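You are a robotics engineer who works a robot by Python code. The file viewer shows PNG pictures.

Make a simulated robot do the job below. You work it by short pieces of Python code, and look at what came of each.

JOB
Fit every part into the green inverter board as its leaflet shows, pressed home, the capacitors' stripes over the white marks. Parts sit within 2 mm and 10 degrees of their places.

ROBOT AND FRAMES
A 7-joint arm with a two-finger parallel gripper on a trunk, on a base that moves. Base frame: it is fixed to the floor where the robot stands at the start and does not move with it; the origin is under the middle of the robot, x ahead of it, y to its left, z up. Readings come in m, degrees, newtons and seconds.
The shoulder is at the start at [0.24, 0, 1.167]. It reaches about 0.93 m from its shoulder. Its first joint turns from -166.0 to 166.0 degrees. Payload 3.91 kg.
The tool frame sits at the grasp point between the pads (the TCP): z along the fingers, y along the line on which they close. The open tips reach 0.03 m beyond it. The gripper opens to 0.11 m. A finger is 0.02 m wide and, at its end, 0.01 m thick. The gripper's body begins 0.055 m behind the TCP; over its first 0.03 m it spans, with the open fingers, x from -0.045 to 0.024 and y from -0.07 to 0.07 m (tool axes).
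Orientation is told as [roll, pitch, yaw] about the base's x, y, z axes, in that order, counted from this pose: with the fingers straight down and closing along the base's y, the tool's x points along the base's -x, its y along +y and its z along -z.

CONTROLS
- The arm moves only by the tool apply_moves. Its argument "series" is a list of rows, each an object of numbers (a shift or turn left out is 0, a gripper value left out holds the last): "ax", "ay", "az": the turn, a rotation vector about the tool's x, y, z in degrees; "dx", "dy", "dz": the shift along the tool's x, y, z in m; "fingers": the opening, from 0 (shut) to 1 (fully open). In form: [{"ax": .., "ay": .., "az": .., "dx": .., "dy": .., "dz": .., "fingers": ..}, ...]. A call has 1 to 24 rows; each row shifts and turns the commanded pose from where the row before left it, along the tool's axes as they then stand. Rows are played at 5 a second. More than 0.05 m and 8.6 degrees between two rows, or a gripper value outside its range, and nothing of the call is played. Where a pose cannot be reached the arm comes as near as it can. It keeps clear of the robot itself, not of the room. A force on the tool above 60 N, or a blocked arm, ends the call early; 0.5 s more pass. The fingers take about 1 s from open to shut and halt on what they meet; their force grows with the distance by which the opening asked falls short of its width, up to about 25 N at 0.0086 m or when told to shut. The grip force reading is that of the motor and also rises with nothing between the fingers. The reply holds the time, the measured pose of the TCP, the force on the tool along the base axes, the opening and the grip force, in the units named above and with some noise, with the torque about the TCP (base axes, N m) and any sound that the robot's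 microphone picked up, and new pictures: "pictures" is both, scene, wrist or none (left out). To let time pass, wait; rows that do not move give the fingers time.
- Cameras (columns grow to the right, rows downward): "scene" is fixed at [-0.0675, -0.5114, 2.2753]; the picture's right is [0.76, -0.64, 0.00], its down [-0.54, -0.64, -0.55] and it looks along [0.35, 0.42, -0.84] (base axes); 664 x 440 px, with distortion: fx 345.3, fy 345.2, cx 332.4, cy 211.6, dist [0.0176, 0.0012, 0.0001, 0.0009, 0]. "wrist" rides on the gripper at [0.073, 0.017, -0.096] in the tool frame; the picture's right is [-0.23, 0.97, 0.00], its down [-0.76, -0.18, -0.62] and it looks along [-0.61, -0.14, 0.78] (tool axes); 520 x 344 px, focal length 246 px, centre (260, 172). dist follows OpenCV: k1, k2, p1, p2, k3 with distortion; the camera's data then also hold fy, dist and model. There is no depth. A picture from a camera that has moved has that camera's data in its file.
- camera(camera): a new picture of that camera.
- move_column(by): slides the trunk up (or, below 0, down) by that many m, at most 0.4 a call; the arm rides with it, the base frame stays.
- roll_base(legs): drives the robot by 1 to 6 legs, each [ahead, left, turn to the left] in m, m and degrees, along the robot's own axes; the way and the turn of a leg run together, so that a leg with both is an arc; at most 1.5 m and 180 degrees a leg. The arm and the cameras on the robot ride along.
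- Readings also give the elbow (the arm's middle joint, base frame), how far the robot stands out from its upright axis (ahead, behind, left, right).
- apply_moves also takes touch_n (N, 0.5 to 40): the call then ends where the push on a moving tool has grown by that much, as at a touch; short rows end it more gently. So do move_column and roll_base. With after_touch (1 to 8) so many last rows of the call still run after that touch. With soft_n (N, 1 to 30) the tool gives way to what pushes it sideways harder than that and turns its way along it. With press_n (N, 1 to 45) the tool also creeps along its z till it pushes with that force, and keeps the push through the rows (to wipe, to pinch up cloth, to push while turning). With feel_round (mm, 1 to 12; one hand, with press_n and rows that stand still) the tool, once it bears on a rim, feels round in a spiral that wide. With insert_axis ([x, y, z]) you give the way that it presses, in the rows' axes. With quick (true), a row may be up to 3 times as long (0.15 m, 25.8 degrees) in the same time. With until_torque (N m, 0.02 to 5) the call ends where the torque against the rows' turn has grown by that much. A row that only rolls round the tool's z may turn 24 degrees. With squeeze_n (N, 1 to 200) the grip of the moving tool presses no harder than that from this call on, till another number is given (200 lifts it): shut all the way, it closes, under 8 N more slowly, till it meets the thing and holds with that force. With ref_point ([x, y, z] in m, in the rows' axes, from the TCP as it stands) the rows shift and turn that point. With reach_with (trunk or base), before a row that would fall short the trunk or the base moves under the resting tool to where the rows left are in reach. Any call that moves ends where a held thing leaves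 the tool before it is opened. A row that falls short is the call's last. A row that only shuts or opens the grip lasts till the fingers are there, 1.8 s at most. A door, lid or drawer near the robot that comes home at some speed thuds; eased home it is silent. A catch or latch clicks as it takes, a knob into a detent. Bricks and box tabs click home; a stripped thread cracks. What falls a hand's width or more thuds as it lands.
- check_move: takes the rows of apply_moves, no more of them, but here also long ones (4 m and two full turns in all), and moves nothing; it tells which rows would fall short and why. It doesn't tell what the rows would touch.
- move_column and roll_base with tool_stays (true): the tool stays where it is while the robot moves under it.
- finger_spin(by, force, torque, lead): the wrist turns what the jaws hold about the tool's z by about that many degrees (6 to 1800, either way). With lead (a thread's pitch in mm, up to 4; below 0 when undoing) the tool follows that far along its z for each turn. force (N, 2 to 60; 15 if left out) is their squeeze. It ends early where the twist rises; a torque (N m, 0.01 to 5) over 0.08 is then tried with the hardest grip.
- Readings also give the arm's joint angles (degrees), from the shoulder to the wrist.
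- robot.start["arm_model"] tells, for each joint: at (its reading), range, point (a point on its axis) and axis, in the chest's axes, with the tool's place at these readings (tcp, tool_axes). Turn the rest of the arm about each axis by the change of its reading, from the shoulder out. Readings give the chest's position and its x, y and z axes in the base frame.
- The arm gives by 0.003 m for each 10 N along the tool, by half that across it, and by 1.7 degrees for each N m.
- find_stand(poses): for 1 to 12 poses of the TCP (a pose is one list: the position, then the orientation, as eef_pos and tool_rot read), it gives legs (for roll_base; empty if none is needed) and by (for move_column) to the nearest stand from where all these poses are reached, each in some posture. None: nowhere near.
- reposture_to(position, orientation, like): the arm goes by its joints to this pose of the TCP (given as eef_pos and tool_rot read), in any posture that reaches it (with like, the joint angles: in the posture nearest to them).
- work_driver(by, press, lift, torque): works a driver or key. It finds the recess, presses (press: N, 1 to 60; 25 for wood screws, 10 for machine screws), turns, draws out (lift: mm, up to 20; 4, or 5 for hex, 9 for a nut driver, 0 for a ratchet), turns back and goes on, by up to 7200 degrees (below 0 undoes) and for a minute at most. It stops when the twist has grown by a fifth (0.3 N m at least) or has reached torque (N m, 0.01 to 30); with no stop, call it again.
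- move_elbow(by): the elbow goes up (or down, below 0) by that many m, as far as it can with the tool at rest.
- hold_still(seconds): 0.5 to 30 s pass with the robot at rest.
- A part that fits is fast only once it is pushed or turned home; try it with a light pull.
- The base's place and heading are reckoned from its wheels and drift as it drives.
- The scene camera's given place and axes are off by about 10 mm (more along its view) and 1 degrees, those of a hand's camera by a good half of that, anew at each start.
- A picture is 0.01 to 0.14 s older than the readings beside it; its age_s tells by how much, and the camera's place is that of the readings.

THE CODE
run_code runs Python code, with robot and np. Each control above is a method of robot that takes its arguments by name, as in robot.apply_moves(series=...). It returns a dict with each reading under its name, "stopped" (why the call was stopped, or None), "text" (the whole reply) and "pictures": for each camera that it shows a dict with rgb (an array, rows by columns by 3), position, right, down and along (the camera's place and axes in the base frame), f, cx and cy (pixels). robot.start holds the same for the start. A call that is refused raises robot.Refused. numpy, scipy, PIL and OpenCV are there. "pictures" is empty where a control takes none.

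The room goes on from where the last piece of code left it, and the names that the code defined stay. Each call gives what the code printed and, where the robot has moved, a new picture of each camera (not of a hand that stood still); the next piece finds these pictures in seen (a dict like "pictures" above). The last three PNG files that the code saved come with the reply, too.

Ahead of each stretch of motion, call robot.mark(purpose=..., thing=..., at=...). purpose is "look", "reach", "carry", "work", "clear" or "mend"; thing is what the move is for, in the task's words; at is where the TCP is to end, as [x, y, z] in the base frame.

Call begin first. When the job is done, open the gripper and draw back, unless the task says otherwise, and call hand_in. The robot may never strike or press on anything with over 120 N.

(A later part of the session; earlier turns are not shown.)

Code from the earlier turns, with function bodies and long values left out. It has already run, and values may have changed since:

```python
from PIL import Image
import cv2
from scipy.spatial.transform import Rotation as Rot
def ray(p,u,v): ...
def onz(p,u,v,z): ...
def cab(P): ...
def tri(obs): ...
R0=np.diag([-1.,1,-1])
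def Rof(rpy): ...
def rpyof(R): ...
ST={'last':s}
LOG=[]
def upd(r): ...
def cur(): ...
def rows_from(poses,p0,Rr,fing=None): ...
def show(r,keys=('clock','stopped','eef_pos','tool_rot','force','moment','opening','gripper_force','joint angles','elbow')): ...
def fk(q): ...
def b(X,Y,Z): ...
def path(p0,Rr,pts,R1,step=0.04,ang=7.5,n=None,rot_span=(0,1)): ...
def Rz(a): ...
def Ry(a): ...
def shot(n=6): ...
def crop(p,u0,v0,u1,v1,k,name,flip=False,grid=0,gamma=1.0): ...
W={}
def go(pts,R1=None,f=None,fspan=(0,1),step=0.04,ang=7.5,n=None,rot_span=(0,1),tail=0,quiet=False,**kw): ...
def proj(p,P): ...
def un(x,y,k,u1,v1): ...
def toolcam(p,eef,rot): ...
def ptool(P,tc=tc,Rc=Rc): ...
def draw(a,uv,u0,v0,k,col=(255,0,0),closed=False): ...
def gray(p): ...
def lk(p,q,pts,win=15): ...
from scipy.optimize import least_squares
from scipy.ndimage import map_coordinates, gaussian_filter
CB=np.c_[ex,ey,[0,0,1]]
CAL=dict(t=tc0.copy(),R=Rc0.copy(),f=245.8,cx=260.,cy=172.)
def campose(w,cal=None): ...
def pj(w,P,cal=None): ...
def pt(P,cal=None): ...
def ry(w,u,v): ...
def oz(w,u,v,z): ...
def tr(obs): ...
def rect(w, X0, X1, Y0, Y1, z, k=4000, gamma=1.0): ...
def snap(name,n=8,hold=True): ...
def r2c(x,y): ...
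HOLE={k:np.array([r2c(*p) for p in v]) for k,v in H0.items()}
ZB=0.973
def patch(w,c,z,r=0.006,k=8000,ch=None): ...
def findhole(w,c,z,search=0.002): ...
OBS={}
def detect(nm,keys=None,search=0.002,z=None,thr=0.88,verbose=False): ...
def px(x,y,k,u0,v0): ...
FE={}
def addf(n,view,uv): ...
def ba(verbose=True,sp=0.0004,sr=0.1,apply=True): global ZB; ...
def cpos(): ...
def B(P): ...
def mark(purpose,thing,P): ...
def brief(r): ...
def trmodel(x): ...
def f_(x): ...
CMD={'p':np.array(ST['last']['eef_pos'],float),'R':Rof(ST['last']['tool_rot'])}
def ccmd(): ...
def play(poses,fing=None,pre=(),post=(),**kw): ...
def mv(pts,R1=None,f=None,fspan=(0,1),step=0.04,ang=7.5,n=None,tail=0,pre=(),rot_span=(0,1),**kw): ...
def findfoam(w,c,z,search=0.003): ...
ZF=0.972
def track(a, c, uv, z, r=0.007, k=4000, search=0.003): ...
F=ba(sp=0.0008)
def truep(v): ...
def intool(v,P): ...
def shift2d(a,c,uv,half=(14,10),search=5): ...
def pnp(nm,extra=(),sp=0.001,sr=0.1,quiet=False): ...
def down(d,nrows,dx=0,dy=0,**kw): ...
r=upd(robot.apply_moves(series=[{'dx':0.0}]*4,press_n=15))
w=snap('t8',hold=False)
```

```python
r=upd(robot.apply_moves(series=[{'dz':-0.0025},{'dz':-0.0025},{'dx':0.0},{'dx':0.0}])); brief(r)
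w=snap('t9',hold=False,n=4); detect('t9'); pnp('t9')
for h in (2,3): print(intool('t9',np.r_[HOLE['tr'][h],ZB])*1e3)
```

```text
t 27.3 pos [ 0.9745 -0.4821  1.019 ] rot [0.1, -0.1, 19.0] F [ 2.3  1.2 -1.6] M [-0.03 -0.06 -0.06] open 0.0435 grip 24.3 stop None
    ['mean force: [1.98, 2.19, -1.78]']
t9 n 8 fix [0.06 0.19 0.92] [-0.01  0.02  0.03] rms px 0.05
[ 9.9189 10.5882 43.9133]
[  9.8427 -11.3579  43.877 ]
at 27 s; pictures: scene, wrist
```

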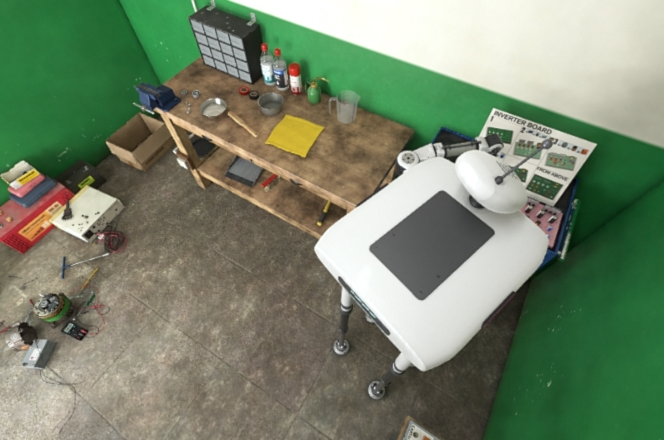

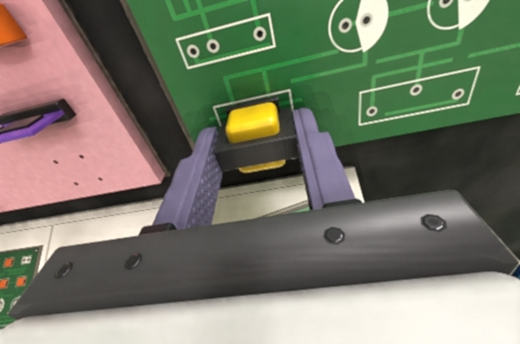

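```python
r=upd(robot.apply_moves(series=[{'dz':-0.001},{'dx':0.0},{'dx':0.0}])); brief(r)
w=snap('t10',hold=False,n=4); detect('t10'); pnp('t10')
for h in (2,3): print(intool('t10',np.r_[HOLE['tr'][h],ZB])*1e3)
for k in ('t9','t10','t3'): OBS.pop(k,None) if k!='t3' else None
F=ba(sp=0.0008)
print(HOLE['hs1'],HOLE['hs2'],F['hsA'],F['hsB'])
crop(W['t4'],0,110,170,210,8,'a.png',grid=10,gamma=0.8)
crop(W['t1b'],0,130,180,215,8,'b.png',grid=10,gamma=0.8)
```

```text
t 28.0 pos [ 0.9745 -0.4821  1.019 ] rot [0.1, 0.0, 19.0] F [-0.3  0.4 -6.3] M [-0.01 -0.05  0.02] open 0.0435 grip 24.8 stop None
    ['mean force: [-0.12, 0.35, -5.38]']
t10 n 8 fix [0.12 0.18 0.89] [0.01 0.01 0.02] rms px 0.04
[ 9.9194 10.5869 43.8945]
[  9.8407 -11.3591  43.8542]
t [-2.7143  2.4089 -0.1235] +- [0.5372 0.4717 0.6489] rot deg [ 0.7389 -0.2206 -0.0172] +- [0.147  0.1889 0.1744] z 0.9757142775130095 +- 0.906857939689297 tilt [ 0.0345 -0.0199]
o3 27 rms 0.13 [-0.25 -0.56 -0.06] [-0.02  0.01  0.01]
t1b 9 rms 0.22 [ 0.45 -0.08  0.29] [-0.03  0.02  0.02]
t2 1 rms 0.12 [-0.53  0.23 -0.5 ] [-0.01  0.    0.  ]
t3 1 rms 0.13 [-0.46  0.2  -0.4 ] [ 0.04 -0.01  0.  ]
t4 3 rms 0.14 [0.2  0.19 0.33] [-0.01 -0.01  0.01]
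t5 11 rms 0.20 [ 0.53  0.13 -0.01] [ 0.01 -0.02  0.03]
t6 8 rms 0.13 [-0.65 -0.03 -1.25] [-0.   -0.    0.03]
t7 8 rms 0.17 [ 0.57 -0.42  0.71] [ 0.01 -0.   -0.16]
t8 8 rms 0.11 [0.13 0.31 0.72] [-0.    0.01  0.04]
[[ 0.9807 -0.2772]
 [ 0.9725 -0.3012]
 [ 0.9818 -0.3244]] [[ 0.982  -0.3643]
 [ 0.9742 -0.3883]
 [ 0.9823 -0.4122]] [ 0.9831 -0.7691  1.0048] [ 0.9827 -0.8582  1.0062]
at 28 s; pictures: scene, wrist, a.png, b.png
```

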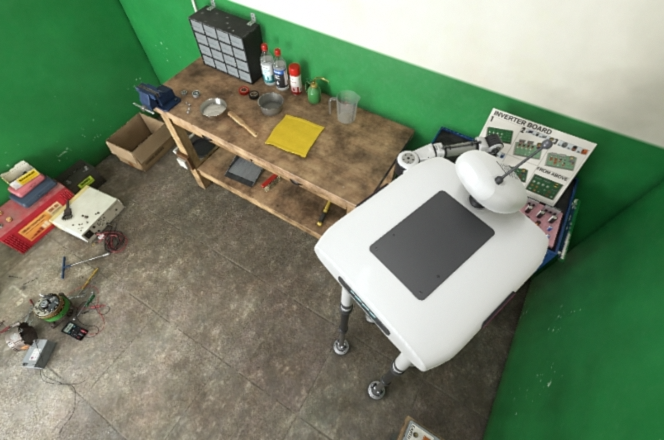

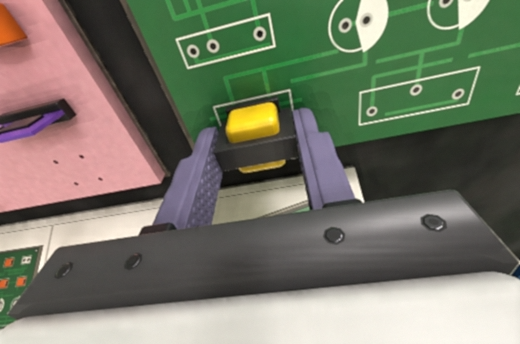

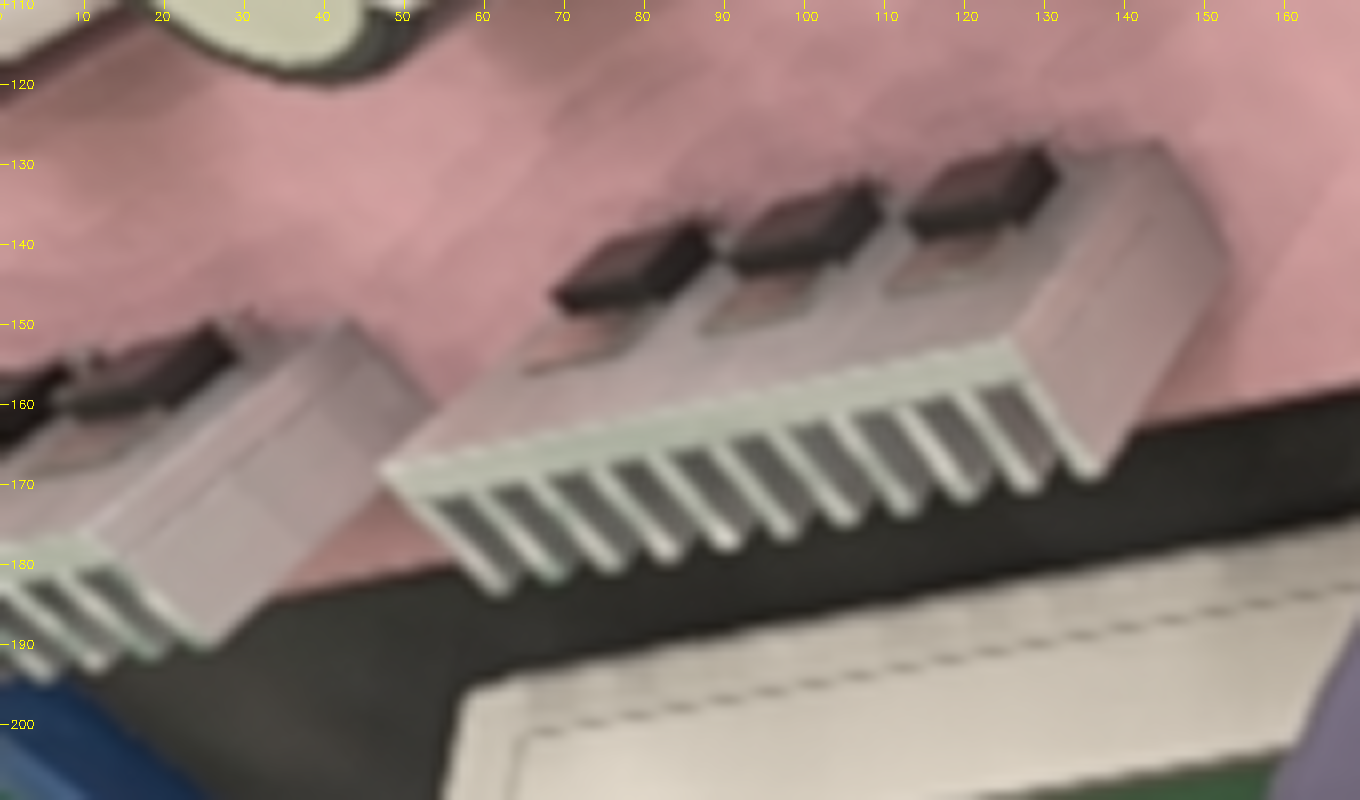

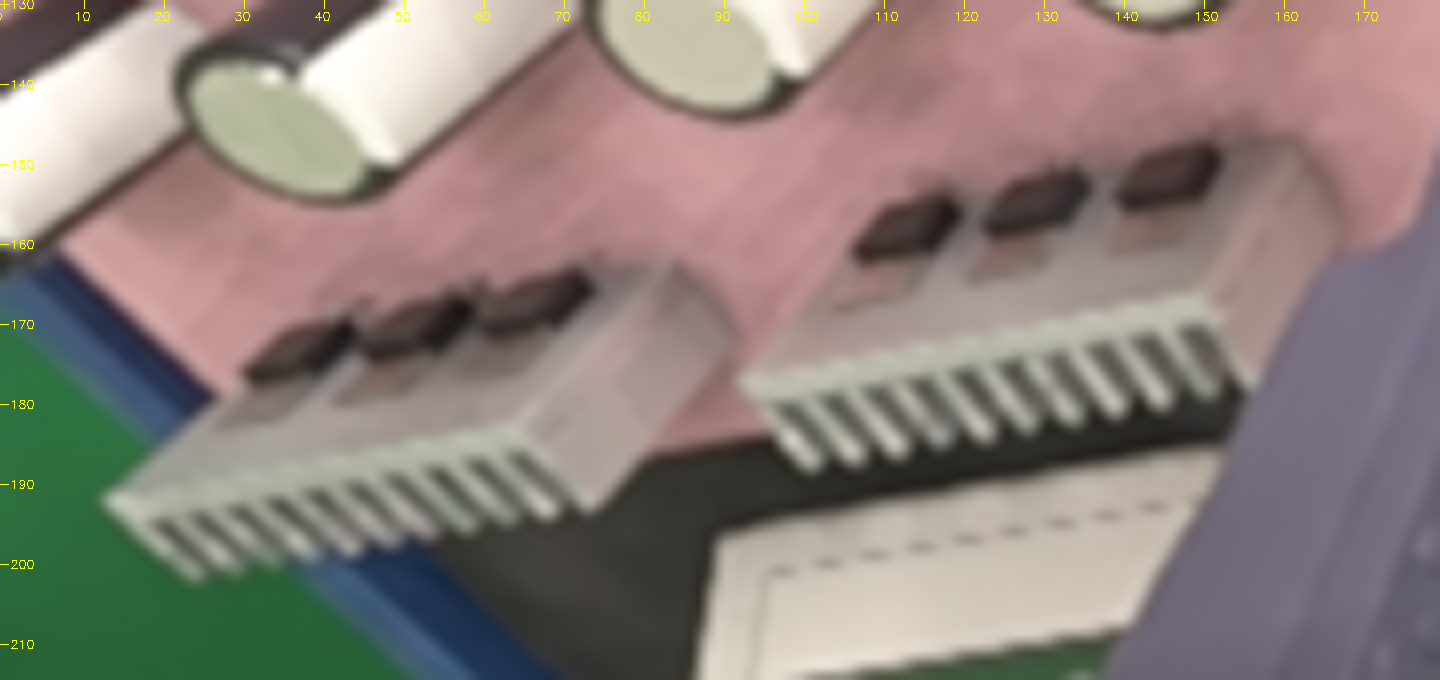

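```python
def boxfit(obs,x0,z0=None):
    # obs: (view,(sx,sy,top),uv); sx -1 front, sy +1 left
    z0=ZF if z0 is None else z0
    def f(x):
        return np.concatenate([pj(W[v],[x[0]+c[0]*x[2]/2,x[1]+c[1]*x[3]/2,z0+c[2]*x[4]])[0]-uv for v,c,uv in obs])
    res=least_squares(f,x0,x_scale=1e-3); print('box',res.x.round(4),'rms',np.sqrt(np.mean(res.fun**2)).round(2)); return res.x
oA=[('t4',c,px(*p,8,0,110)) for c,p in [((-1,1,1),(1010,337)),((-1,-1,1),(377,468)),((1,1,1),(1103,478)),((1,-1,1),(495,598)),((-1,1,0),(1160,140)),((1,1,0),(1232,262))]]
oA+=[('t1b',c,px(*p,8,0,130)) for c,p in [((-1,1,1),(1200,295)),((-1,-1,1),(738,380)),((1,-1,1),(805,472)),((-1,1,0),(1290,140))]]
hA=boxfit(oA,[0.99,-0.739,0.014,0.06,0.033])
oB=[('t4',c,px(*p,8,0,110)) for c,p in [((-1,1,1),(80,533)),((1,1,1),(215,646)),((-1,1,0),(350,318))]]
oB+=[('t1b',c,px(*p,8,0,130)) for c,p in [((-1,1,1),(512,425)),((-1,-1,1),(102,500)),((1,1,1),(592,512)),((1,-1,1),(192,581)),((-1,1,0),(672,258)),((1,1,0),(738,340))]]
hB=boxfit(oB,[0.99,-0.828,0.014,0.06,0.033])
def archpts(p0,p1,ztop,r0=0.018,r1=0.018,v0=0.005,v1=0.003,vmax=0.042,acc=0.005,vcorner=0.017):
    p0=np.array(p0,float);p1=np.array(p1,float); a=np.r_[p0[:2],ztop]; c=np.r_[p1[:2],ztop]
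    L=np.linalg.norm(c-a); e=(c-a)/L; up=np.array([0,0,1.]); t=np.linspace(0,1,40)[:,None]
    r0=min(r0,ztop-p0[2]); r1=min(r1,ztop-p1[2]); h0=min(2.2*r0,L/2); h1=min(2.2*r1,L/2)
    bez=lambda A,Bb,C:(1-t)**2*A+2*t*(1-t)*Bb+t*t*C; lin=lambda A,C:A+(C-A)*t
    segs=[lin(p0,a-up*r0),bez(a-up*r0,a,a+e*h0),lin(a+e*h0,c-e*h1),bez(c-e*h1,c,c-up*r1),lin(c-up*r1,p1)]
    P=np.vstack(segs); S=np.r_[0,np.cumsum(np.linalg.norm(np.diff(P,axis=0),axis=1)+1e-9)]
    v=np.minimum(vmax,np.minimum(np.sqrt(v0**2+2*acc*S),np.sqrt(v1**2+2*acc*0.6*(S[-1]-S))))
    for k in (60,140): v=np.minimum(v,np.sqrt(vcorner**2+2*acc*np.abs(S-S[k])))
    T=np.r_[0,np.cumsum(np.diff(S)/(0.5*(v[1:]+v[:-1])))]; n=int(np.ceil(T[-1]))
    tt=np.linspace(0,T[-1],n+1)[1:]
    return np.c_[[np.interp(tt,T,P[:,i]) for i in range(3)]].T
def arch(p1,ztop,pre=(),f=None,tail=2,R1=None,**kw):
    ak={k:kw.pop(k) for k in list(kw) if k in('r0','r1','v0','v1','vmax','acc','vcorner')}
    P=archpts(ccmd(),p1,ztop,**ak); n=len(P); R1=CMD['R'] if R1 is None else R1
    s_=np.linalg.norm(P[:,:2]-ccmd()[:2],axis=1); s_/=s_[-1]
    rv=Rot.from_matrix(R1@CMD['R'].T).as_rotvec()
    ps=[(B(p),Rot.from_rotvec(rv*q).as_matrix()@CMD['R']) for p,q in zip(P,s_)]; fing=None
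    if f is not None:
        f0=pre[-1]['fingers'] if pre and 'fingers' in pre[-1] else ST['f']; fing=list(f0+(f-f0)*np.clip((s_-0.03)/0.5,0,1))
    return play(ps,fing,pre=pre,post=[{'dx':0.0}]*tail,**kw)
print(len(archpts((0.975,-0.482,1.02),(0.99,-0.739,1.0165),1.062)),len(archpts((0.99,-0.83,1.0165),(0.98,-0.3,1.03),1.06)))
c=ccmd(); CMD['p']=B([c[0],c[1],cpos()[2]+0.0013])
mark('clear','transformer',ccmd()+[0,0,0.04])
r=play([],pre=[{'fingers':0.5}])
G=np.array([hA[0]+0.0005,hA[1],1.0165])
mark('reach','heat sink',G)
r=arch(G,1.062,f=0.072/0.11)
w=snap('h1a',hold=False)
crop(w,130,40,390,220,5,'a.png',grid=20,gamma=0.8)
```

```text
box [ 0.9898 -0.7396  0.0143  0.0601  0.033 ] rms 0.46
box [ 0.9901 -0.8299  0.0142  0.0598  0.0334] rms 0.23
18 24
t 29.6 pos [ 0.9746 -0.4822  1.0192] rot [0.1, -0.1, 19.0] F [-0.3 -0.5 -0.2] M [-0.01 -0.02  0.  ] open 0.0552 grip 0.0 stop None
    ['mean force: [-0.62, -0.07, -1.14]']
    err mm [-0.7 -0.3 -1.1]
t 34.5 pos [ 0.9869 -0.7398  1.015 ] rot [0.1, -0.1, 19.1] F [-0.5  0.5 -0.5] M [-0.03  0.03  0.  ] open 0.0712 grip 0.0 stop None
    ['mean force: [0.03, -0.1, 0.01]']
    err mm [-3.5 -0.2 -1.5]
at 34 s; pictures: scene, wrist, a.png
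```

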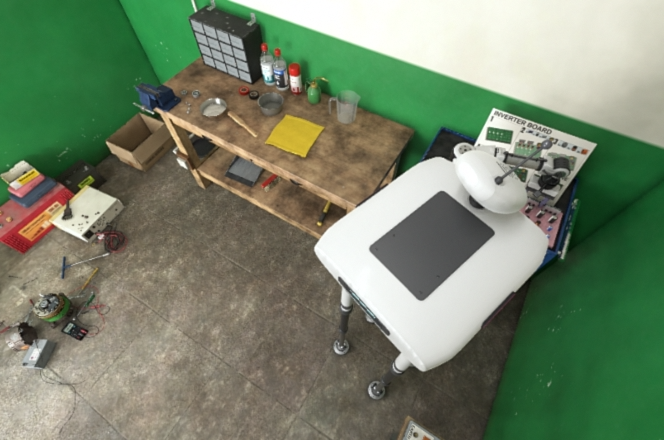

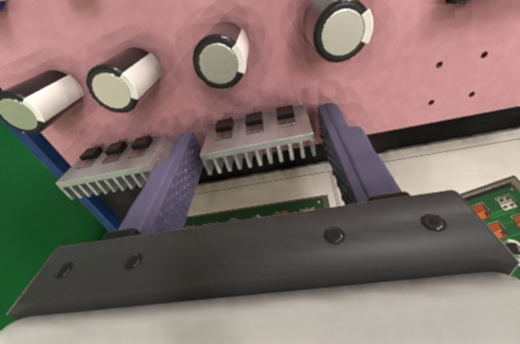

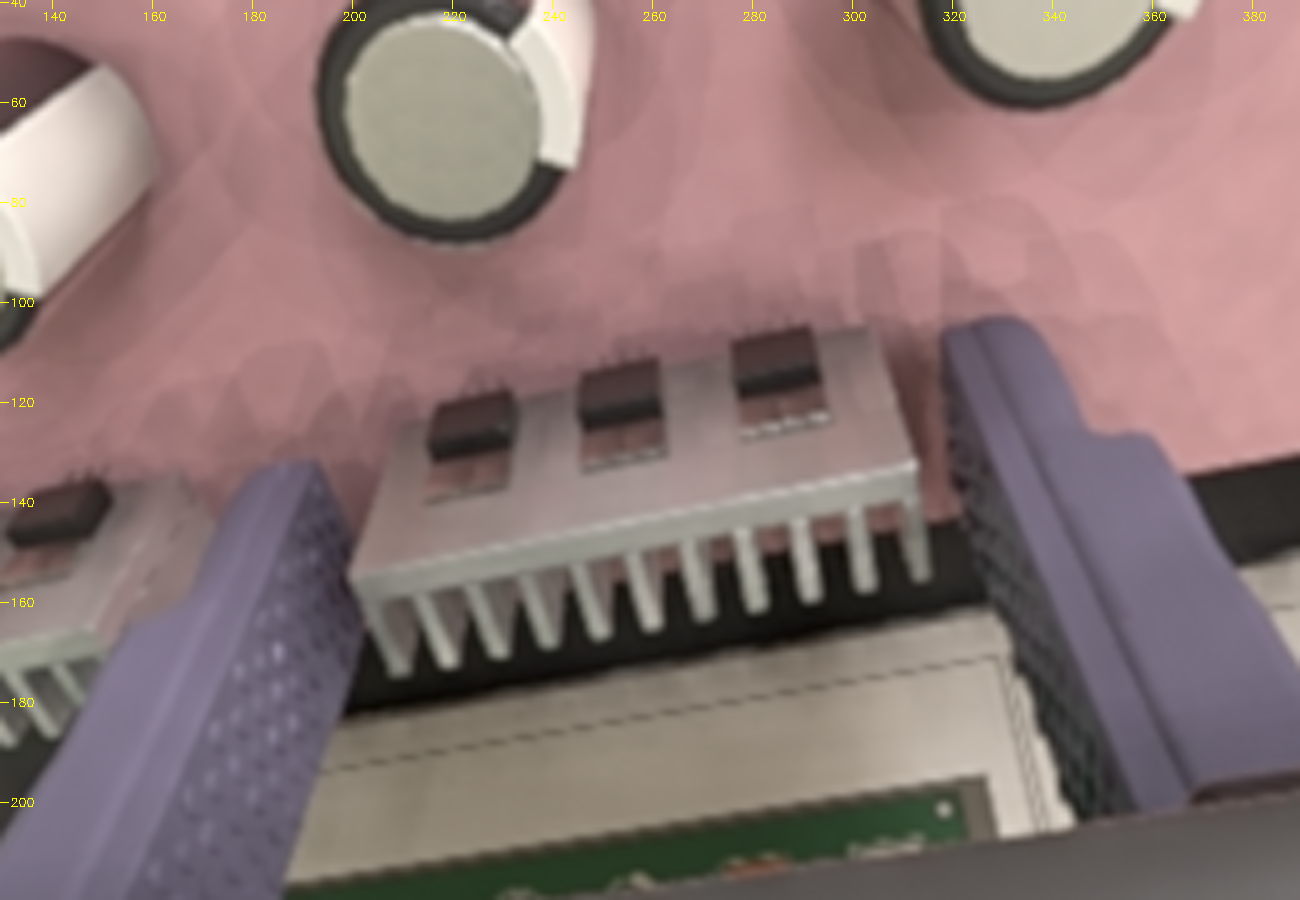

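```python
print(ST['last']['joint angles'],ST['last']['elbow'],ST['last']['chest position'])
def circ(w,c,z,r,span=0.0012,sign=-1,ch=1,angs=None,iters=3,free_r=True):
    # circle edge in the plane z; sign -1: bright inside
    c=np.array(c[:2],float); an=np.radians(np.arange(0,360,6) if angs is None else angs); im=np.log(np.clip(w['rgb'][...,ch] if ch is not None else w['rgb'].mean(2),0,255)+60)
    for it in range(iters):
        rr=r+np.linspace(-span,span,41); D=np.c_[np.cos(an),np.sin(an)]
        P=c+D[:,None,:]*rr[None,:,None]; uv=pj(w,np.c_[P.reshape(-1,2),np.full(P.size//2,z)])
        ok=((uv[:,0]>1)&(uv[:,0]<518)&(uv[:,1]>1)).reshape(len(an),-1).all(1)
        v=np.exp(map_coordinates(im,[uv[:,1],uv[:,0]],order=3,mode='nearest')).reshape(len(an),-1); g=sign*np.gradient(v,axis=1)
        j=np.clip(g.argmax(1),1,39); I=np.arange(len(an)); d=0.5*(g[I,j-1]-g[I,j+1])/np.minimum(g[I,j-1]-2*g[I,j]+g[I,j+1],-1e-6)
        st=g[I,j]; ok&=(st>0.45*np.percentile(st[ok],75))&(j>1)&(j<39) if ok.any() else ok
        if ok.sum()<0.4*len(an): return None
        E=(c+D*(rr[j]+np.clip(d,-1,1)*(rr[1]-rr[0]))[:,None])[ok]
        res=least_squares(lambda x:(np.linalg.norm(E-x[:2],axis=1)-(x[2] if free_r else r))*1e3,np.r_[c,r],loss='cauchy',f_scale=0.1,x_scale=1e-3); c=res.x[:2]
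        if free_r: r=res.x[2]
        span=max(span*0.6,0.0008)
    return np.r_[c,z],r,np.median(np.abs(res.fun)),ok.sum()
for n in ('c1','c2','c3','cap1top','cap2top'): FE.pop(n,None)
CAPY=[-0.6945,-0.744,-0.794,-0.844]
for i,Y in enumerate(CAPY):
    for v in ('o3','t1b','t2','t3','t4','h1a'):
        c=circ(W[v],(0.941,Y),1.0045,0.008,span=0.0025,iters=4)
        if c is not None and c[2]<0.1 and c[3]>35: addf('cap%d'%i,v,pj(W[v],c[0])[0]); print(i,v,c)
for n,c in dict(fh1=(0.9754,-0.613),fh2=(0.9754,-0.635),fh3=(0.9974,-0.613),fh4=(0.9974,-0.635)).items():
    for v in ('t5','t6','t7','t8','h1a'):
        h=findfoam(W[v],c,ZF)
        if h is not None and h[2]>0.88: addf(n,v,h[1])
F=ba(sp=0.0008)
print({k:v.round(4) for k,v in F.items() if k[:2] in('ca','fh')})
def ozt(uv,zt):
    d=CAL['R']@np.array([(uv[0]-CAL['cx'])/CAL['f'],(uv[1]-CAL['cy'])/CAL['f'],1]); return CAL['t']+d*(zt-CAL['t'][2])/d[2]
zt=truep('h1a')[2]-1.005
print([ozt(px(*c,5,130,40),zt)*1e3 for c in [(918,462),(350,577)]])
```

```text
[-44.8, 95.3, 86.8, 101.5, -95.7, -92.2, -75.6] [0.9443, -0.0994, 1.2072] [0.5684, -0.3303, 1.1689]
0 o3 (array([ 0.9416, -0.6947,  1.0045]), np.float64(0.008355248175014112), np.float64(0.0716653872065813), np.int64(49))
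0 t1b (array([ 0.9415, -0.6949,  1.0045]), np.float64(0.008254659542648531), np.float64(0.04227799826877869), np.int64(49))
0 t2 (array([ 0.9413, -0.6954,  1.0045]), np.float64(0.008137042473336062), np.float64(0.046557346301866545), np.int64(49))
0 t3 (array([ 0.9413, -0.6954,  1.0045]), np.float64(0.008148254742580924), np.float64(0.04422269167106939), np.int64(49))
0 t4 (array([ 0.9412, -0.6951,  1.0045]), np.float64(0.00817756361151583), np.float64(0.06484576671316779), np.int64(49))
0 h1a (array([ 0.9404, -0.695 ,  1.0045]), np.float64(0.007959157104186636), np.float64(0.043727950641565816), np.int64(52))
1 o3 (array([ 0.9418, -0.7447,  1.0045]), np.float64(0.008318771584938895), np.float64(0.07043931203374286), np.int64(47))
1 t1b (array([ 0.9418, -0.7453,  1.0045]), np.float64(0.008228270143493213), np.float64(0.09765062214112281), np.int64(48))
1 t4 (array([ 0.9415, -0.7457,  1.0045]), np.float64(0.008164884042431179), np.float64(0.07431568466431497), np.int64(49))
1 h1a (array([ 0.9408, -0.7449,  1.0045]), np.float64(0.00802113051145492), np.float64(0.0422094624142038), np.int64(49))
2 o3 (array([ 0.9421, -0.795 ,  1.0045]), np.float64(0.008215761441210476), np.float64(0.0674001992128706), np.int64(47))
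2 t1b (array([ 0.942 , -0.7957,  1.0045]), np.float64(0.00815487817208032), np.float64(0.09217588519953683), np.int64(46))
2 h1a (array([ 0.9412, -0.795 ,  1.0045]), np.float64(0.008045589037630873), np.float64(0.03887013345900761), np.int64(49))
t [-2.8478  2.2744 -0.2369] +- [0.5258 0.4306 0.6452] rot deg [ 0.6506 -0.161   0.0374] +- [0.1339 0.1838 0.1479] z 0.9754662901377927 +- 0.8560220814679521 tilt [0.0138 0.0602]
h1a 0 rms 0.13 [0.31 0.47 0.88] [ 0.04 -0.01 -0.06]
o3 27 rms 0.15 [-0.37 -0.68  0.15] [-0.05  0.01  0.02]
t1b 9 rms 0.24 [ 0.39 -0.22  0.22] [-0.06  0.02  0.03]
t2 1 rms 0.12 [-0.62  0.09 -0.83] [ 0.   -0.    0.01]
t3 1 rms 0.14 [-0.55  0.07 -0.69] [ 0.03 -0.01  0.01]
t4 3 rms 0.17 [0.14 0.   0.03] [-0.   -0.01  0.02]
t5 11 rms 0.23 [ 0.56  0.17 -0.  ] [ 0.01 -0.01  0.02]
t6 8 rms 0.26 [-0.61  0.01 -1.34] [ 0.02 -0.    0.04]
t7 8 rms 0.19 [ 0.59 -0.34  0.65] [ 0.01 -0.01 -0.14]
t8 8 rms 0.23 [0.13 0.39 0.69] [-0.02  0.02  0.03]
{'fh1': array([ 0.9755, -0.6132,  0.9709]), 'fh2': array([ 0.9754, -0.6352,  0.971 ]), 'cap0': array([ 0.9408, -0.6944,  1.0053]), 'cap1': array([ 0.9411, -0.7444,  1.0054]), 'cap2': array([ 0.9414, -0.7947,  1.005 ]), 'fh3': array([ 0.9975, -0.6132,  0.9709]), 'fh4': array([ 0.9975, -0.6352,  0.9709])}
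[array([ 5.3279, 30.2723, 10.8811]), array([  4.6369, -29.789 ,  10.8811])]
at 34 s; pictures: none, as the robot has not moved
```

```python
mark('carry','heat sink',(0.98,-0.3,1.019))
r=mv(ccmd()+[0,0,0.026],step=0.008,tail=2,pre=[{'fingers':0.0}])
w=snap('h1b',hold=False)
crop(w,130,40,390,220,5,'a.png',grid=20,gamma=0.8)
```

```text
t 36.4 pos [ 0.9883 -0.741   1.0399] rot [0.1, -0.1, 19.1] F [ 0.3 -0.1 -1. ] M [-0.04  0.    0.  ] open 0.0592 grip 24.5 stop None
    ['mean force: [-0.4, -0.03, -0.27]']
    err mm [-2.  -1.3 -2.6]
at 36 s; pictures: scene, wrist, a.png
```

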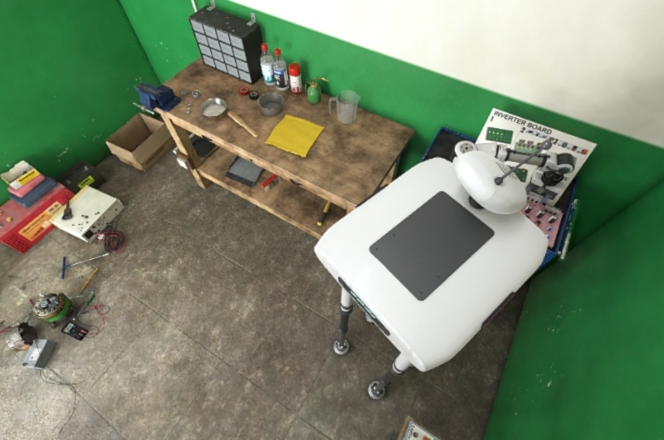

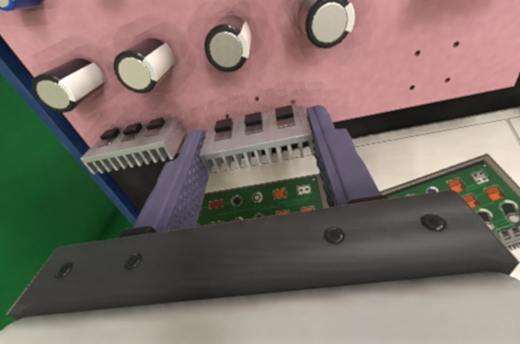

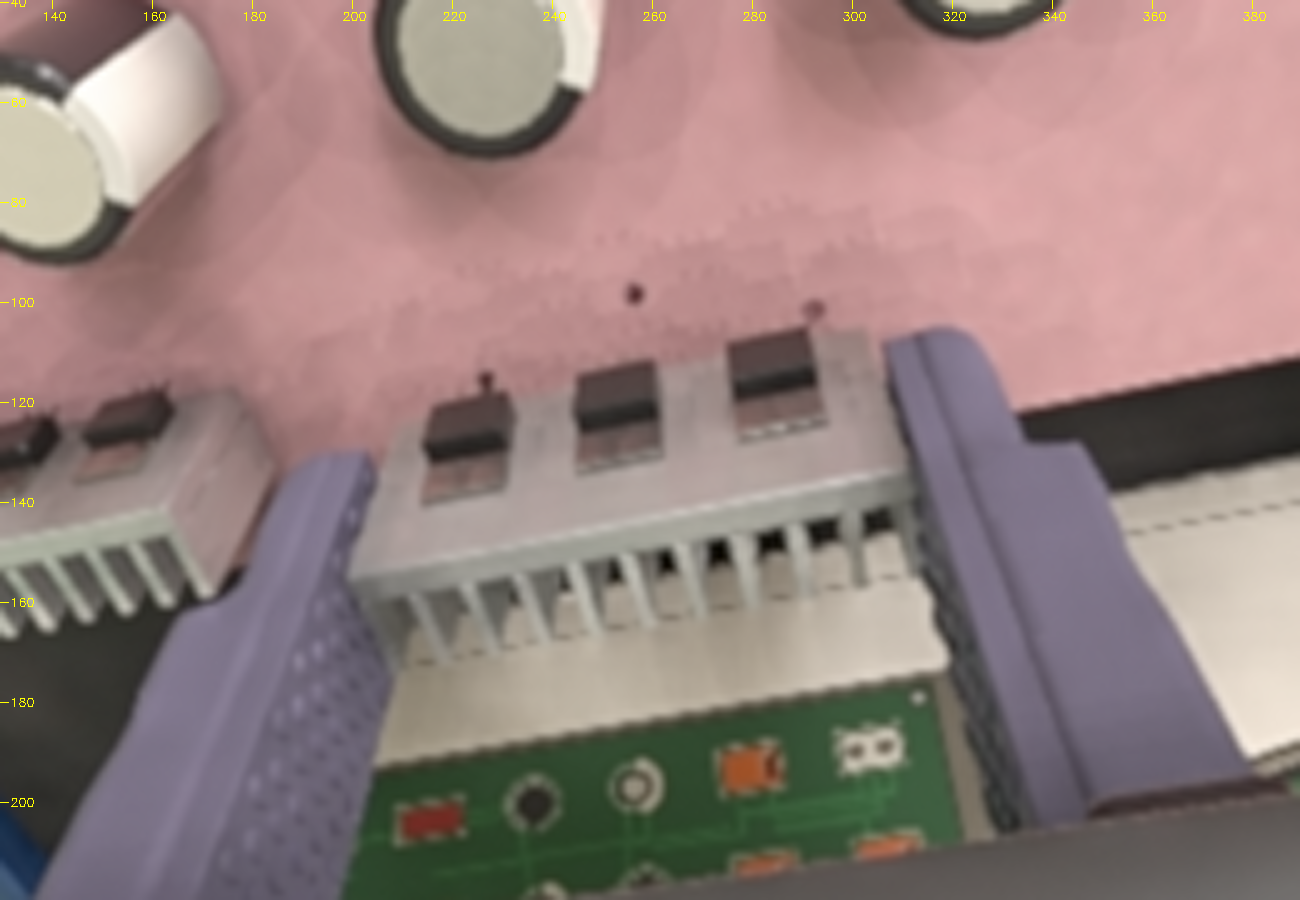

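```python
ZF=0.971
MAP={n:('fh',F[n].copy()) for n in ('fh1','fh2','fh3','fh4')}
for i in range(3): MAP['cap%d'%i]=('disc',F['cap%d'%i].copy(),0.008,-1)
def reg(nm,keys=None,quiet=False,board=True):
    w=W[nm]; w.pop('fix',None)
    for it in range(2):
        ex_=[];names=[]
        if board: detect(nm,keys=[k for k in HOLE if k not in DONE],search=0.0025 if it==0 else 0.001)
        for n,m in MAP.items():
            if m[0]=='fh':
                h=findfoam(w,m[1],m[1][2],0.0025 if it==0 else 0.001)
                if h is not None and h[2]>0.9: ex_.append((m[1],h[1])); names.append(n)
            else:
                uv=pj(w,m[1])[0]
                if not(5<uv[0]<515 and 5<uv[1]<200): continue
                c=circ(w,m[1],m[1][2],m[2],span=0.002 if it==0 else 0.001,iters=3,sign=m[3])
                if c is not None and c[2]<0.1 and c[3]>35 and abs(c[1]-m[2])<0.0005: ex_.append((m[1],pj(w,c[0])[0])); names.append(n)
        if not ex_ and not OBS.get(nm): w['fix']=np.zeros(6); print(nm,'no features'); return
        pnp(nm,ex_,quiet=quiet or it==0)
    w['feat']=dict(zip(names,[e[1] for e in ex_]))
DONE={'tr'}
c=circ(W['h1b'],(0.9416,-0.845),1.0053,0.008,span=0.0025,iters=4)
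reg('h1a');reg('h1b'); print(W['h1a']['feat'].keys(),W['h1b']['feat'].keys())
w=W['h1b']
c=circ(w,(0.9416,-0.845),1.0053,0.008,span=0.0025,iters=4); print(c); MAP['cap3']=('disc',c[0],0.008,-1)
hs=[findfoam(w,oz(w,u,v,ZF)[:2],ZF,0.001) for u,v in [(292.3,101),(256.5,98),(226.8,115.3)]]
for h in hs: print(h)
sh=[shift2d('h1a','h1b',uv,(10,9)) for uv in [(284,115),(253,122),(223,128)]]; print(sh)
def shifted(p,duv,zref):
    q=np.r_[p[:2],zref]; J=np.array([(pt(q+d)-pt(q))[0]/1e-4 for d in np.eye(3)[:2]*1e-4]).T
    return p+np.r_[np.linalg.solve(J,duv),0]
pA=intool('h1a',hs[1][0]); pin=shifted(pA,sh[1],0.03); print(pA*1e3,pin*1e3)
print(HOLE['hs1'],HOLE['hs2'])
```

```text
h1a n 7 fix [0.3  0.46 0.88] [ 0.05  0.01 -0.08] rms px 0.03
h1b n 7 fix [-1.18  1.33  0.71] [-0.   -0.04 -0.12] rms px 0.08
dict_keys(['fh1', 'fh2', 'fh3', 'fh4', 'cap0', 'cap1', 'cap2']) dict_keys(['fh1', 'fh2', 'fh3', 'fh4', 'cap0', 'cap1', 'cap2'])
(array([ 0.9416, -0.8447,  1.0053]), np.float64(0.008108913815215573), np.float64(0.05538905788389677), np.int64(49))
(array([ 0.9898, -0.715 ,  0.971 ]), array([292.5525, 101.2873]), np.float64(0.8509217019465878))
(array([ 0.9821, -0.7392,  0.971 ]), array([256.5624,  98.43  ]), np.float64(0.9708255554633312))
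(array([ 0.9898, -0.7635,  0.971 ]), array([226.7052, 115.3853]), np.float64(0.7184073318361867))
[array([-0.5635,  0.1665]), array([-0.5225,  0.1996]), array([-0.4883,  0.1036])]
[ 5.0859  0.1061 44.8768] [ 5.0279 -0.2163 44.8768]
[[ 0.9807 -0.277 ]
 [ 0.9726 -0.301 ]
 [ 0.9821 -0.3239]] [[ 0.9823 -0.364 ]
 [ 0.9744 -0.388 ]
 [ 0.9825 -0.412 ]]
at 36 s; pictures: none, as the robot has not moved
```

```python
HOLE['hs1'][1]=HOLE['hs1'][2]+(HOLE['hs2'][1]-HOLE['hs2'][2]); HOLE['hs1'][0]=HOLE['hs1'][2]+(HOLE['hs2'][0]-HOLE['hs2'][2])
BIAS=np.array([-0.002,0.0002,-0.0005])
def tcp_for(pin,hole,h):
    R=CB.T@CMD['R']; return np.r_[hole,ZB+h]-R@pin
T=tcp_for(pin,HOLE['hs1'][1],0.013)-BIAS; print(T)
mark('carry','heat sink',T-[0,0,0.013])
r=arch(T,1.078,r0=0.03,r1=0.022,vmax=0.046,v0=0.008)
w=snap('h1c',hold=False); reg('h1c'); print(OBS['h1c'].keys())
def gap(nm,pin,hole):
    h=intool(nm,np.r_[hole,ZB]); o,Rcam=campose(W[nm]); Rt=Rcam@CAL['R'].T
    return Rt@(h-pin)
print('gap mm',gap('h1c',pin,HOLE['hs1'][1])*1e3)
crop(w,100,0,490,200,4,'a.png',grid=20,gamma=0.8)
```

```text
[ 0.981  -0.3     1.0338]
t 41.1 pos [ 0.9787 -0.301   1.0325] rot [0.1, -0.1, 19.1] F [0.1 0.1 0.6] M [ 0.02  0.03 -0.01] open 0.0592 grip 24.6 stop None
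    ['mean force: [0.5, -0.29, -0.82]']
    err mm [-2.4 -1.  -1.3]
h1c n 8 fix [0.87 1.41 0.41] [-0.01 -0.14 -0.15] rms px 0.07
dict_keys([('hs1', 1), ('hs2', 0), ('hs2', 1), ('hs2', 2), ('bc2', 0), ('bc3', 0), ('bc4', 0), ('bc4', 1)])
gap mm [ -0.6683  -0.1933 -12.5415]
at 41 s; pictures: scene, wrist, a.png
```

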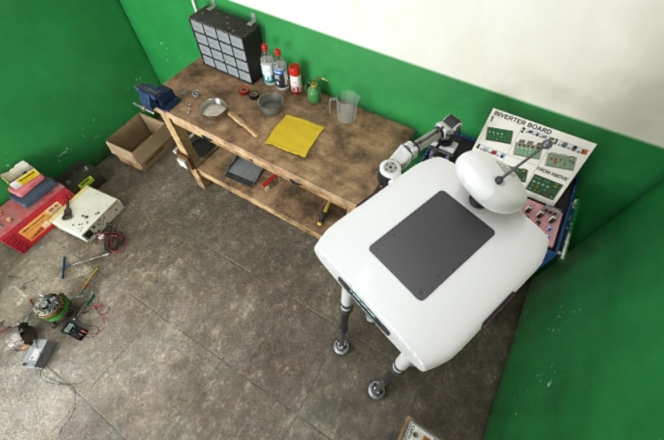

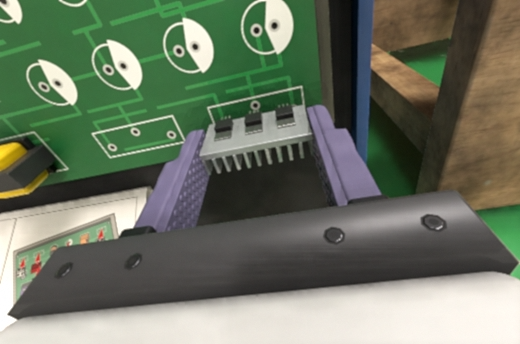

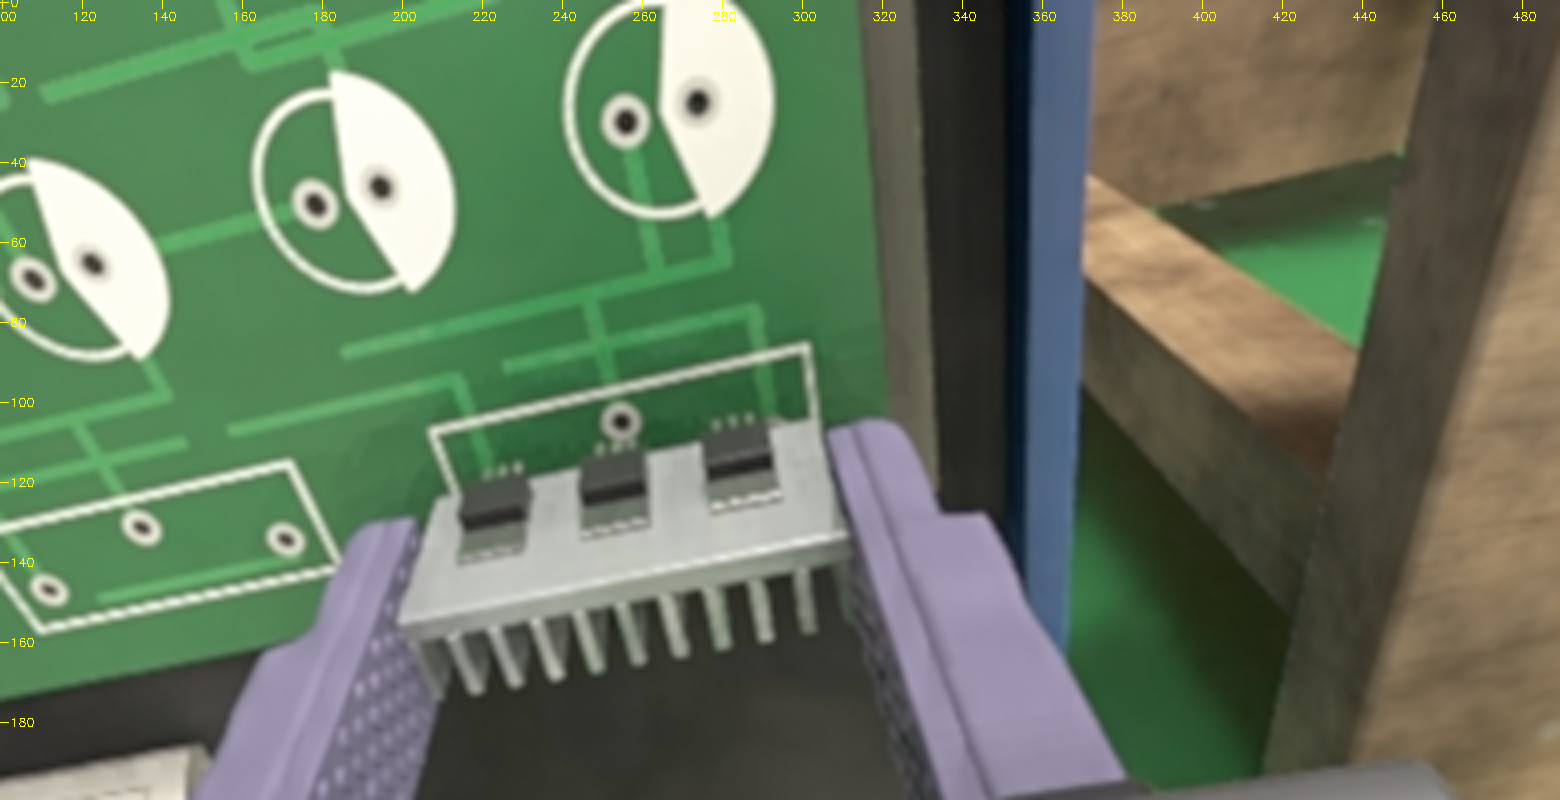

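```python
w=W['h1c']
for k,uv in [('bc1',[(273.7,25),(255.6,29.8)]),('bc2',[(194.3,46),(178,50.6)]),('bc3',[(122.6,65.3),(107.5,69.3)])]:
    for i,q in enumerate(uv): HOLE[k][i]=oz(w,*q,ZB)[:2]
detect('h1c',keys=[k for k in HOLE if k not in DONE],search=0.001); print(OBS['h1c'].keys())
for v in ('h1a','h1b'):
    for n,uv in W[v]['feat'].items(): addf(n,v,uv)
addf('fh5','h1b',hs[1][1])
F=ba(sp=0.0008,verbose=False); print(ZB,CAL['t'])
for n in MAP:
    if n in F: MAP[n]=(MAP[n][0],F[n].copy())+MAP[n][2:]
ZF=np.mean([F[n][2] for n in ('fh1','fh2','fh3','fh4')]); print(ZF)
MAP['fh5']=('fh',oz(W['h1b'],*hs[1][1],ZF))
pin=shifted(intool('h1a',MAP['fh5'][1]),sh[1],0.03); print(pin)
print('gap mm',gap('h1c',pin,HOLE['hs1'][1])*1e3)
print({k:HOLE[k].round(4).tolist() for k in ('bc1','bc2','bc3','bc4','hs1','hs2')})
out=[]
for v in ('h1b','h1c'):
    a=crop(W[v],215,85,305,130,14,None,grid=10,gamma=0.7)
    for dy,dx in ((0,0),(0.024,-0.008),(-0.024,-0.008)):
        for L in (0,0.004,0.008):
            q=pt(pin+[dx,dy,L])[0]; cv2.circle(a,(int((q[0]-215+.5)*14),int((q[1]-85+.5)*14)),2,(255,0,0),-1)
    out.append(a)
Image.fromarray(np.vstack(out)).save('a.png')
```

```text
dict_keys([('hs1', 1), ('hs2', 0), ('hs2', 1), ('hs2', 2), ('bc2', 0), ('bc2', 1), ('bc3', 0), ('bc3', 1), ('bc4', 0), ('bc4', 1), ('bc1', 0), ('bc1', 1)])
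0.9755186660292927 [ 0.0704  0.0192 -0.0961]
0.9709190660221225
[ 0.005  -0.0002  0.0449]
gap mm [ -0.8005  -0.1208 -12.2671]
{'bc1': [[0.9313, -0.2797], [0.9314, -0.2897]], 'bc2': [[0.9316, -0.3256], [0.9317, -0.3356]], 'bc3': [[0.932, -0.3716], [0.932, -0.3816]], 'bc4': [[0.9323, -0.4176], [0.9323, -0.4276]], 'hs1': [[0.9817, -0.2764], [0.9733, -0.3004], [0.9816, -0.3243]], 'hs2': [[0.9819, -0.3643], [0.974, -0.3884], [0.9822, -0.4123]]}
at 41 s; pictures: a.png
```

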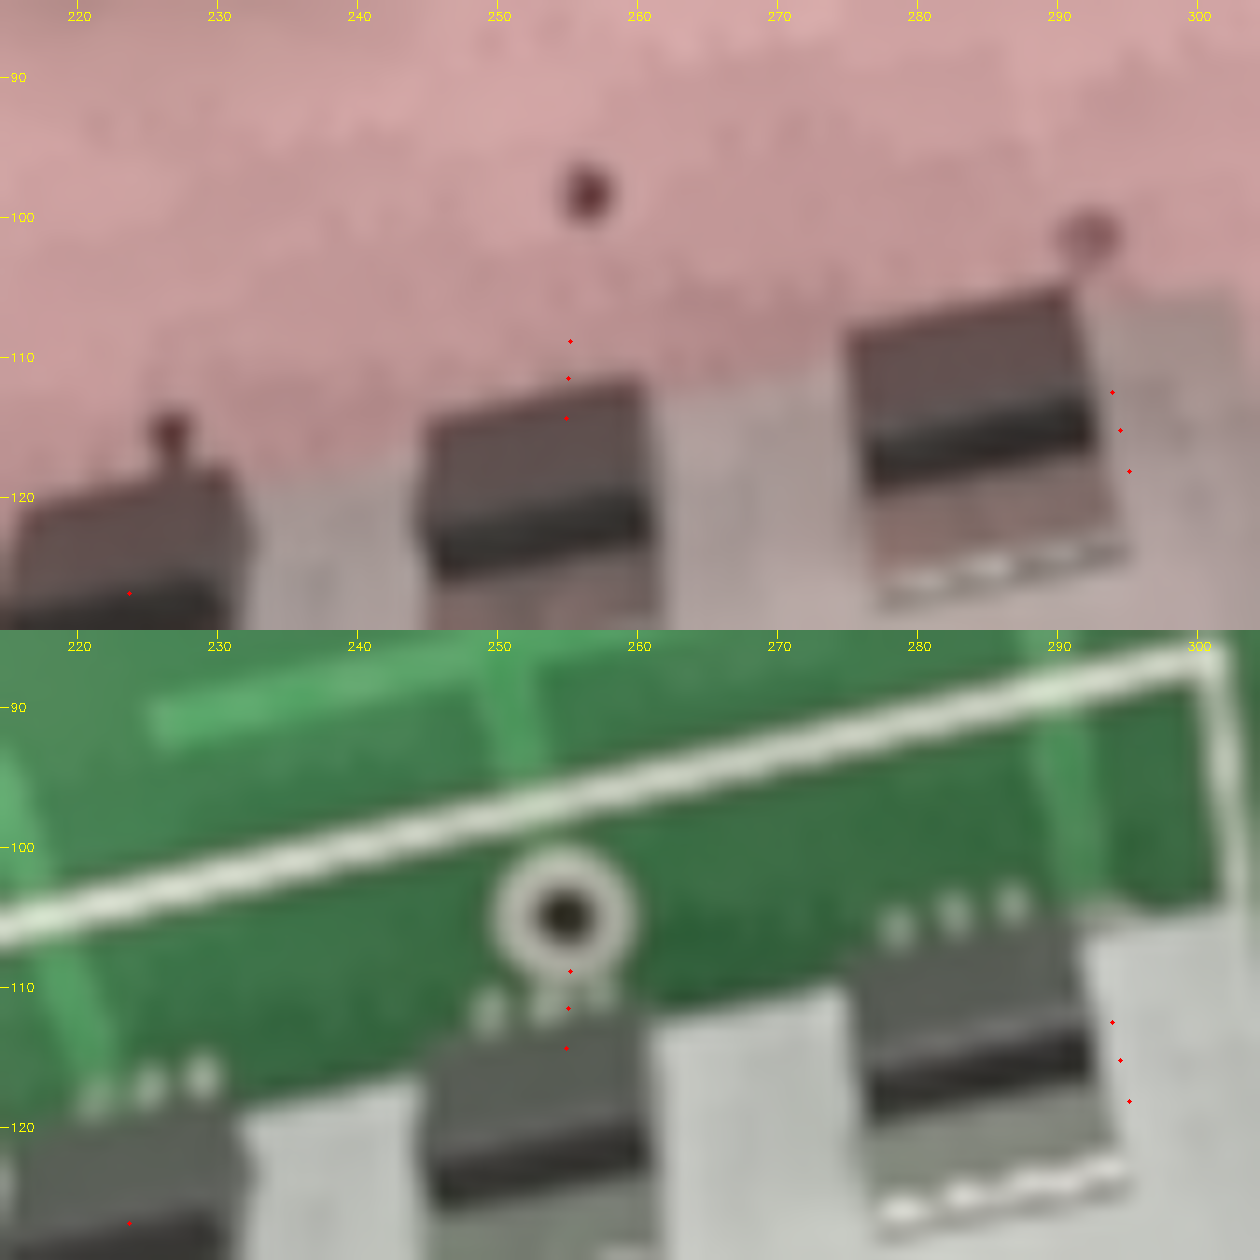

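```python
g=gap('h1c',pin,HOLE['hs1'][1])
r=down(0.004,3,g[0],g[1],post=[{'dx':0.0}]*2)
w=snap('h1d',hold=False); reg('h1d'); print('gap mm',gap('h1d',pin,HOLE['hs1'][1])*1e3)
for v in ('h1c','h1d'): print(Rot.from_matrix(campose(W[v])[1]@CAL['R'].T@R0.T).as_euler('xyz',degrees=True))
print([ (L['joint angles'],L['chest position']) for L in LOG[-2:]])
```

```text
t 42.2 pos [ 0.9791 -0.3006  1.0276] rot [0.1, -0.1, 19.1] F [ 0.3 -0.3  0. ] M [-0.02  0.04 -0.01] open 0.0592 grip 24.9 stop None
    ['mean force: [-0.42, 0.07, 0.13]']
    err mm [-1.1 -0.4 -2.2]
h1d n 11 fix [-0.2   0.49  0.97] [ 0.01 -0.05 -0.05] rms px 0.03
gap mm [-0.7408 -0.1996 -8.0904]
[ 0.129  -0.1449  0.1377]
[ 0.1127 -0.1494  0.1461]
[([-95.8, 93.7, 83.2, 101.2, -94.8, -96.0, -24.5], [0.5672, -0.3299, 1.1702]), ([-95.9, 93.4, 83.5, 101.3, -94.4, -95.7, -24.5], [0.5671, -0.3299, 1.1702])]
at 42 s; pictures: scene, wrist
```

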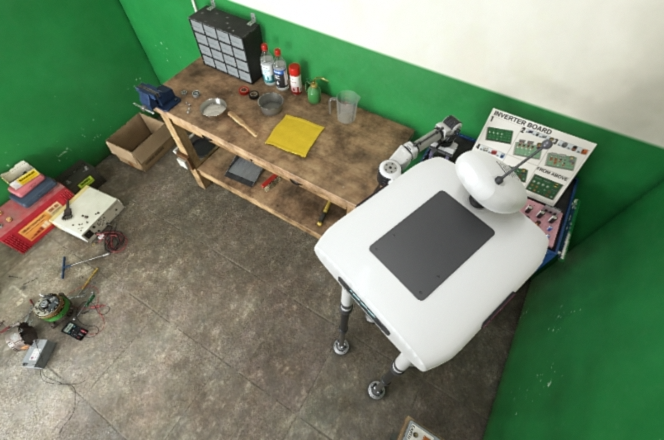

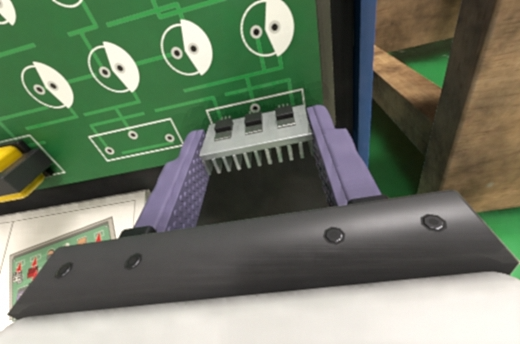

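```python
g=gap('h1d',pin,HOLE['hs1'][1])
mark('work','heat sink',ccmd()+g)
r=down(0.008,6,g[0],g[1],touch_n=4)
w=snap('h1e',hold=False); reg('h1e'); print('gap mm',gap('h1e',pin,HOLE['hs1'][1])*1e3, shift2d('h1c','h1e',(253,128),(30,10)))
crop(w,170,70,350,190,6,'a.png',grid=20,gamma=0.8)
```

```text
t 43.7 pos [ 0.9789 -0.3011  1.0206] rot [0.1, -0.1, 19.1] F [1.  0.7 2.6] M [-0.01  0.01  0.01] open 0.0592 grip 24.6 stop None
    err mm [-0.6 -0.8 -1.2]
h1e n 11 fix [-0.64  0.48  0.14] [ 0.04 -0.07 -0.05] rms px 0.04
gap mm [-0.1211  0.3575 -0.258 ] [ 0.0384 -0.0647]
at 44 s; pictures: scene, wrist, a.png
```

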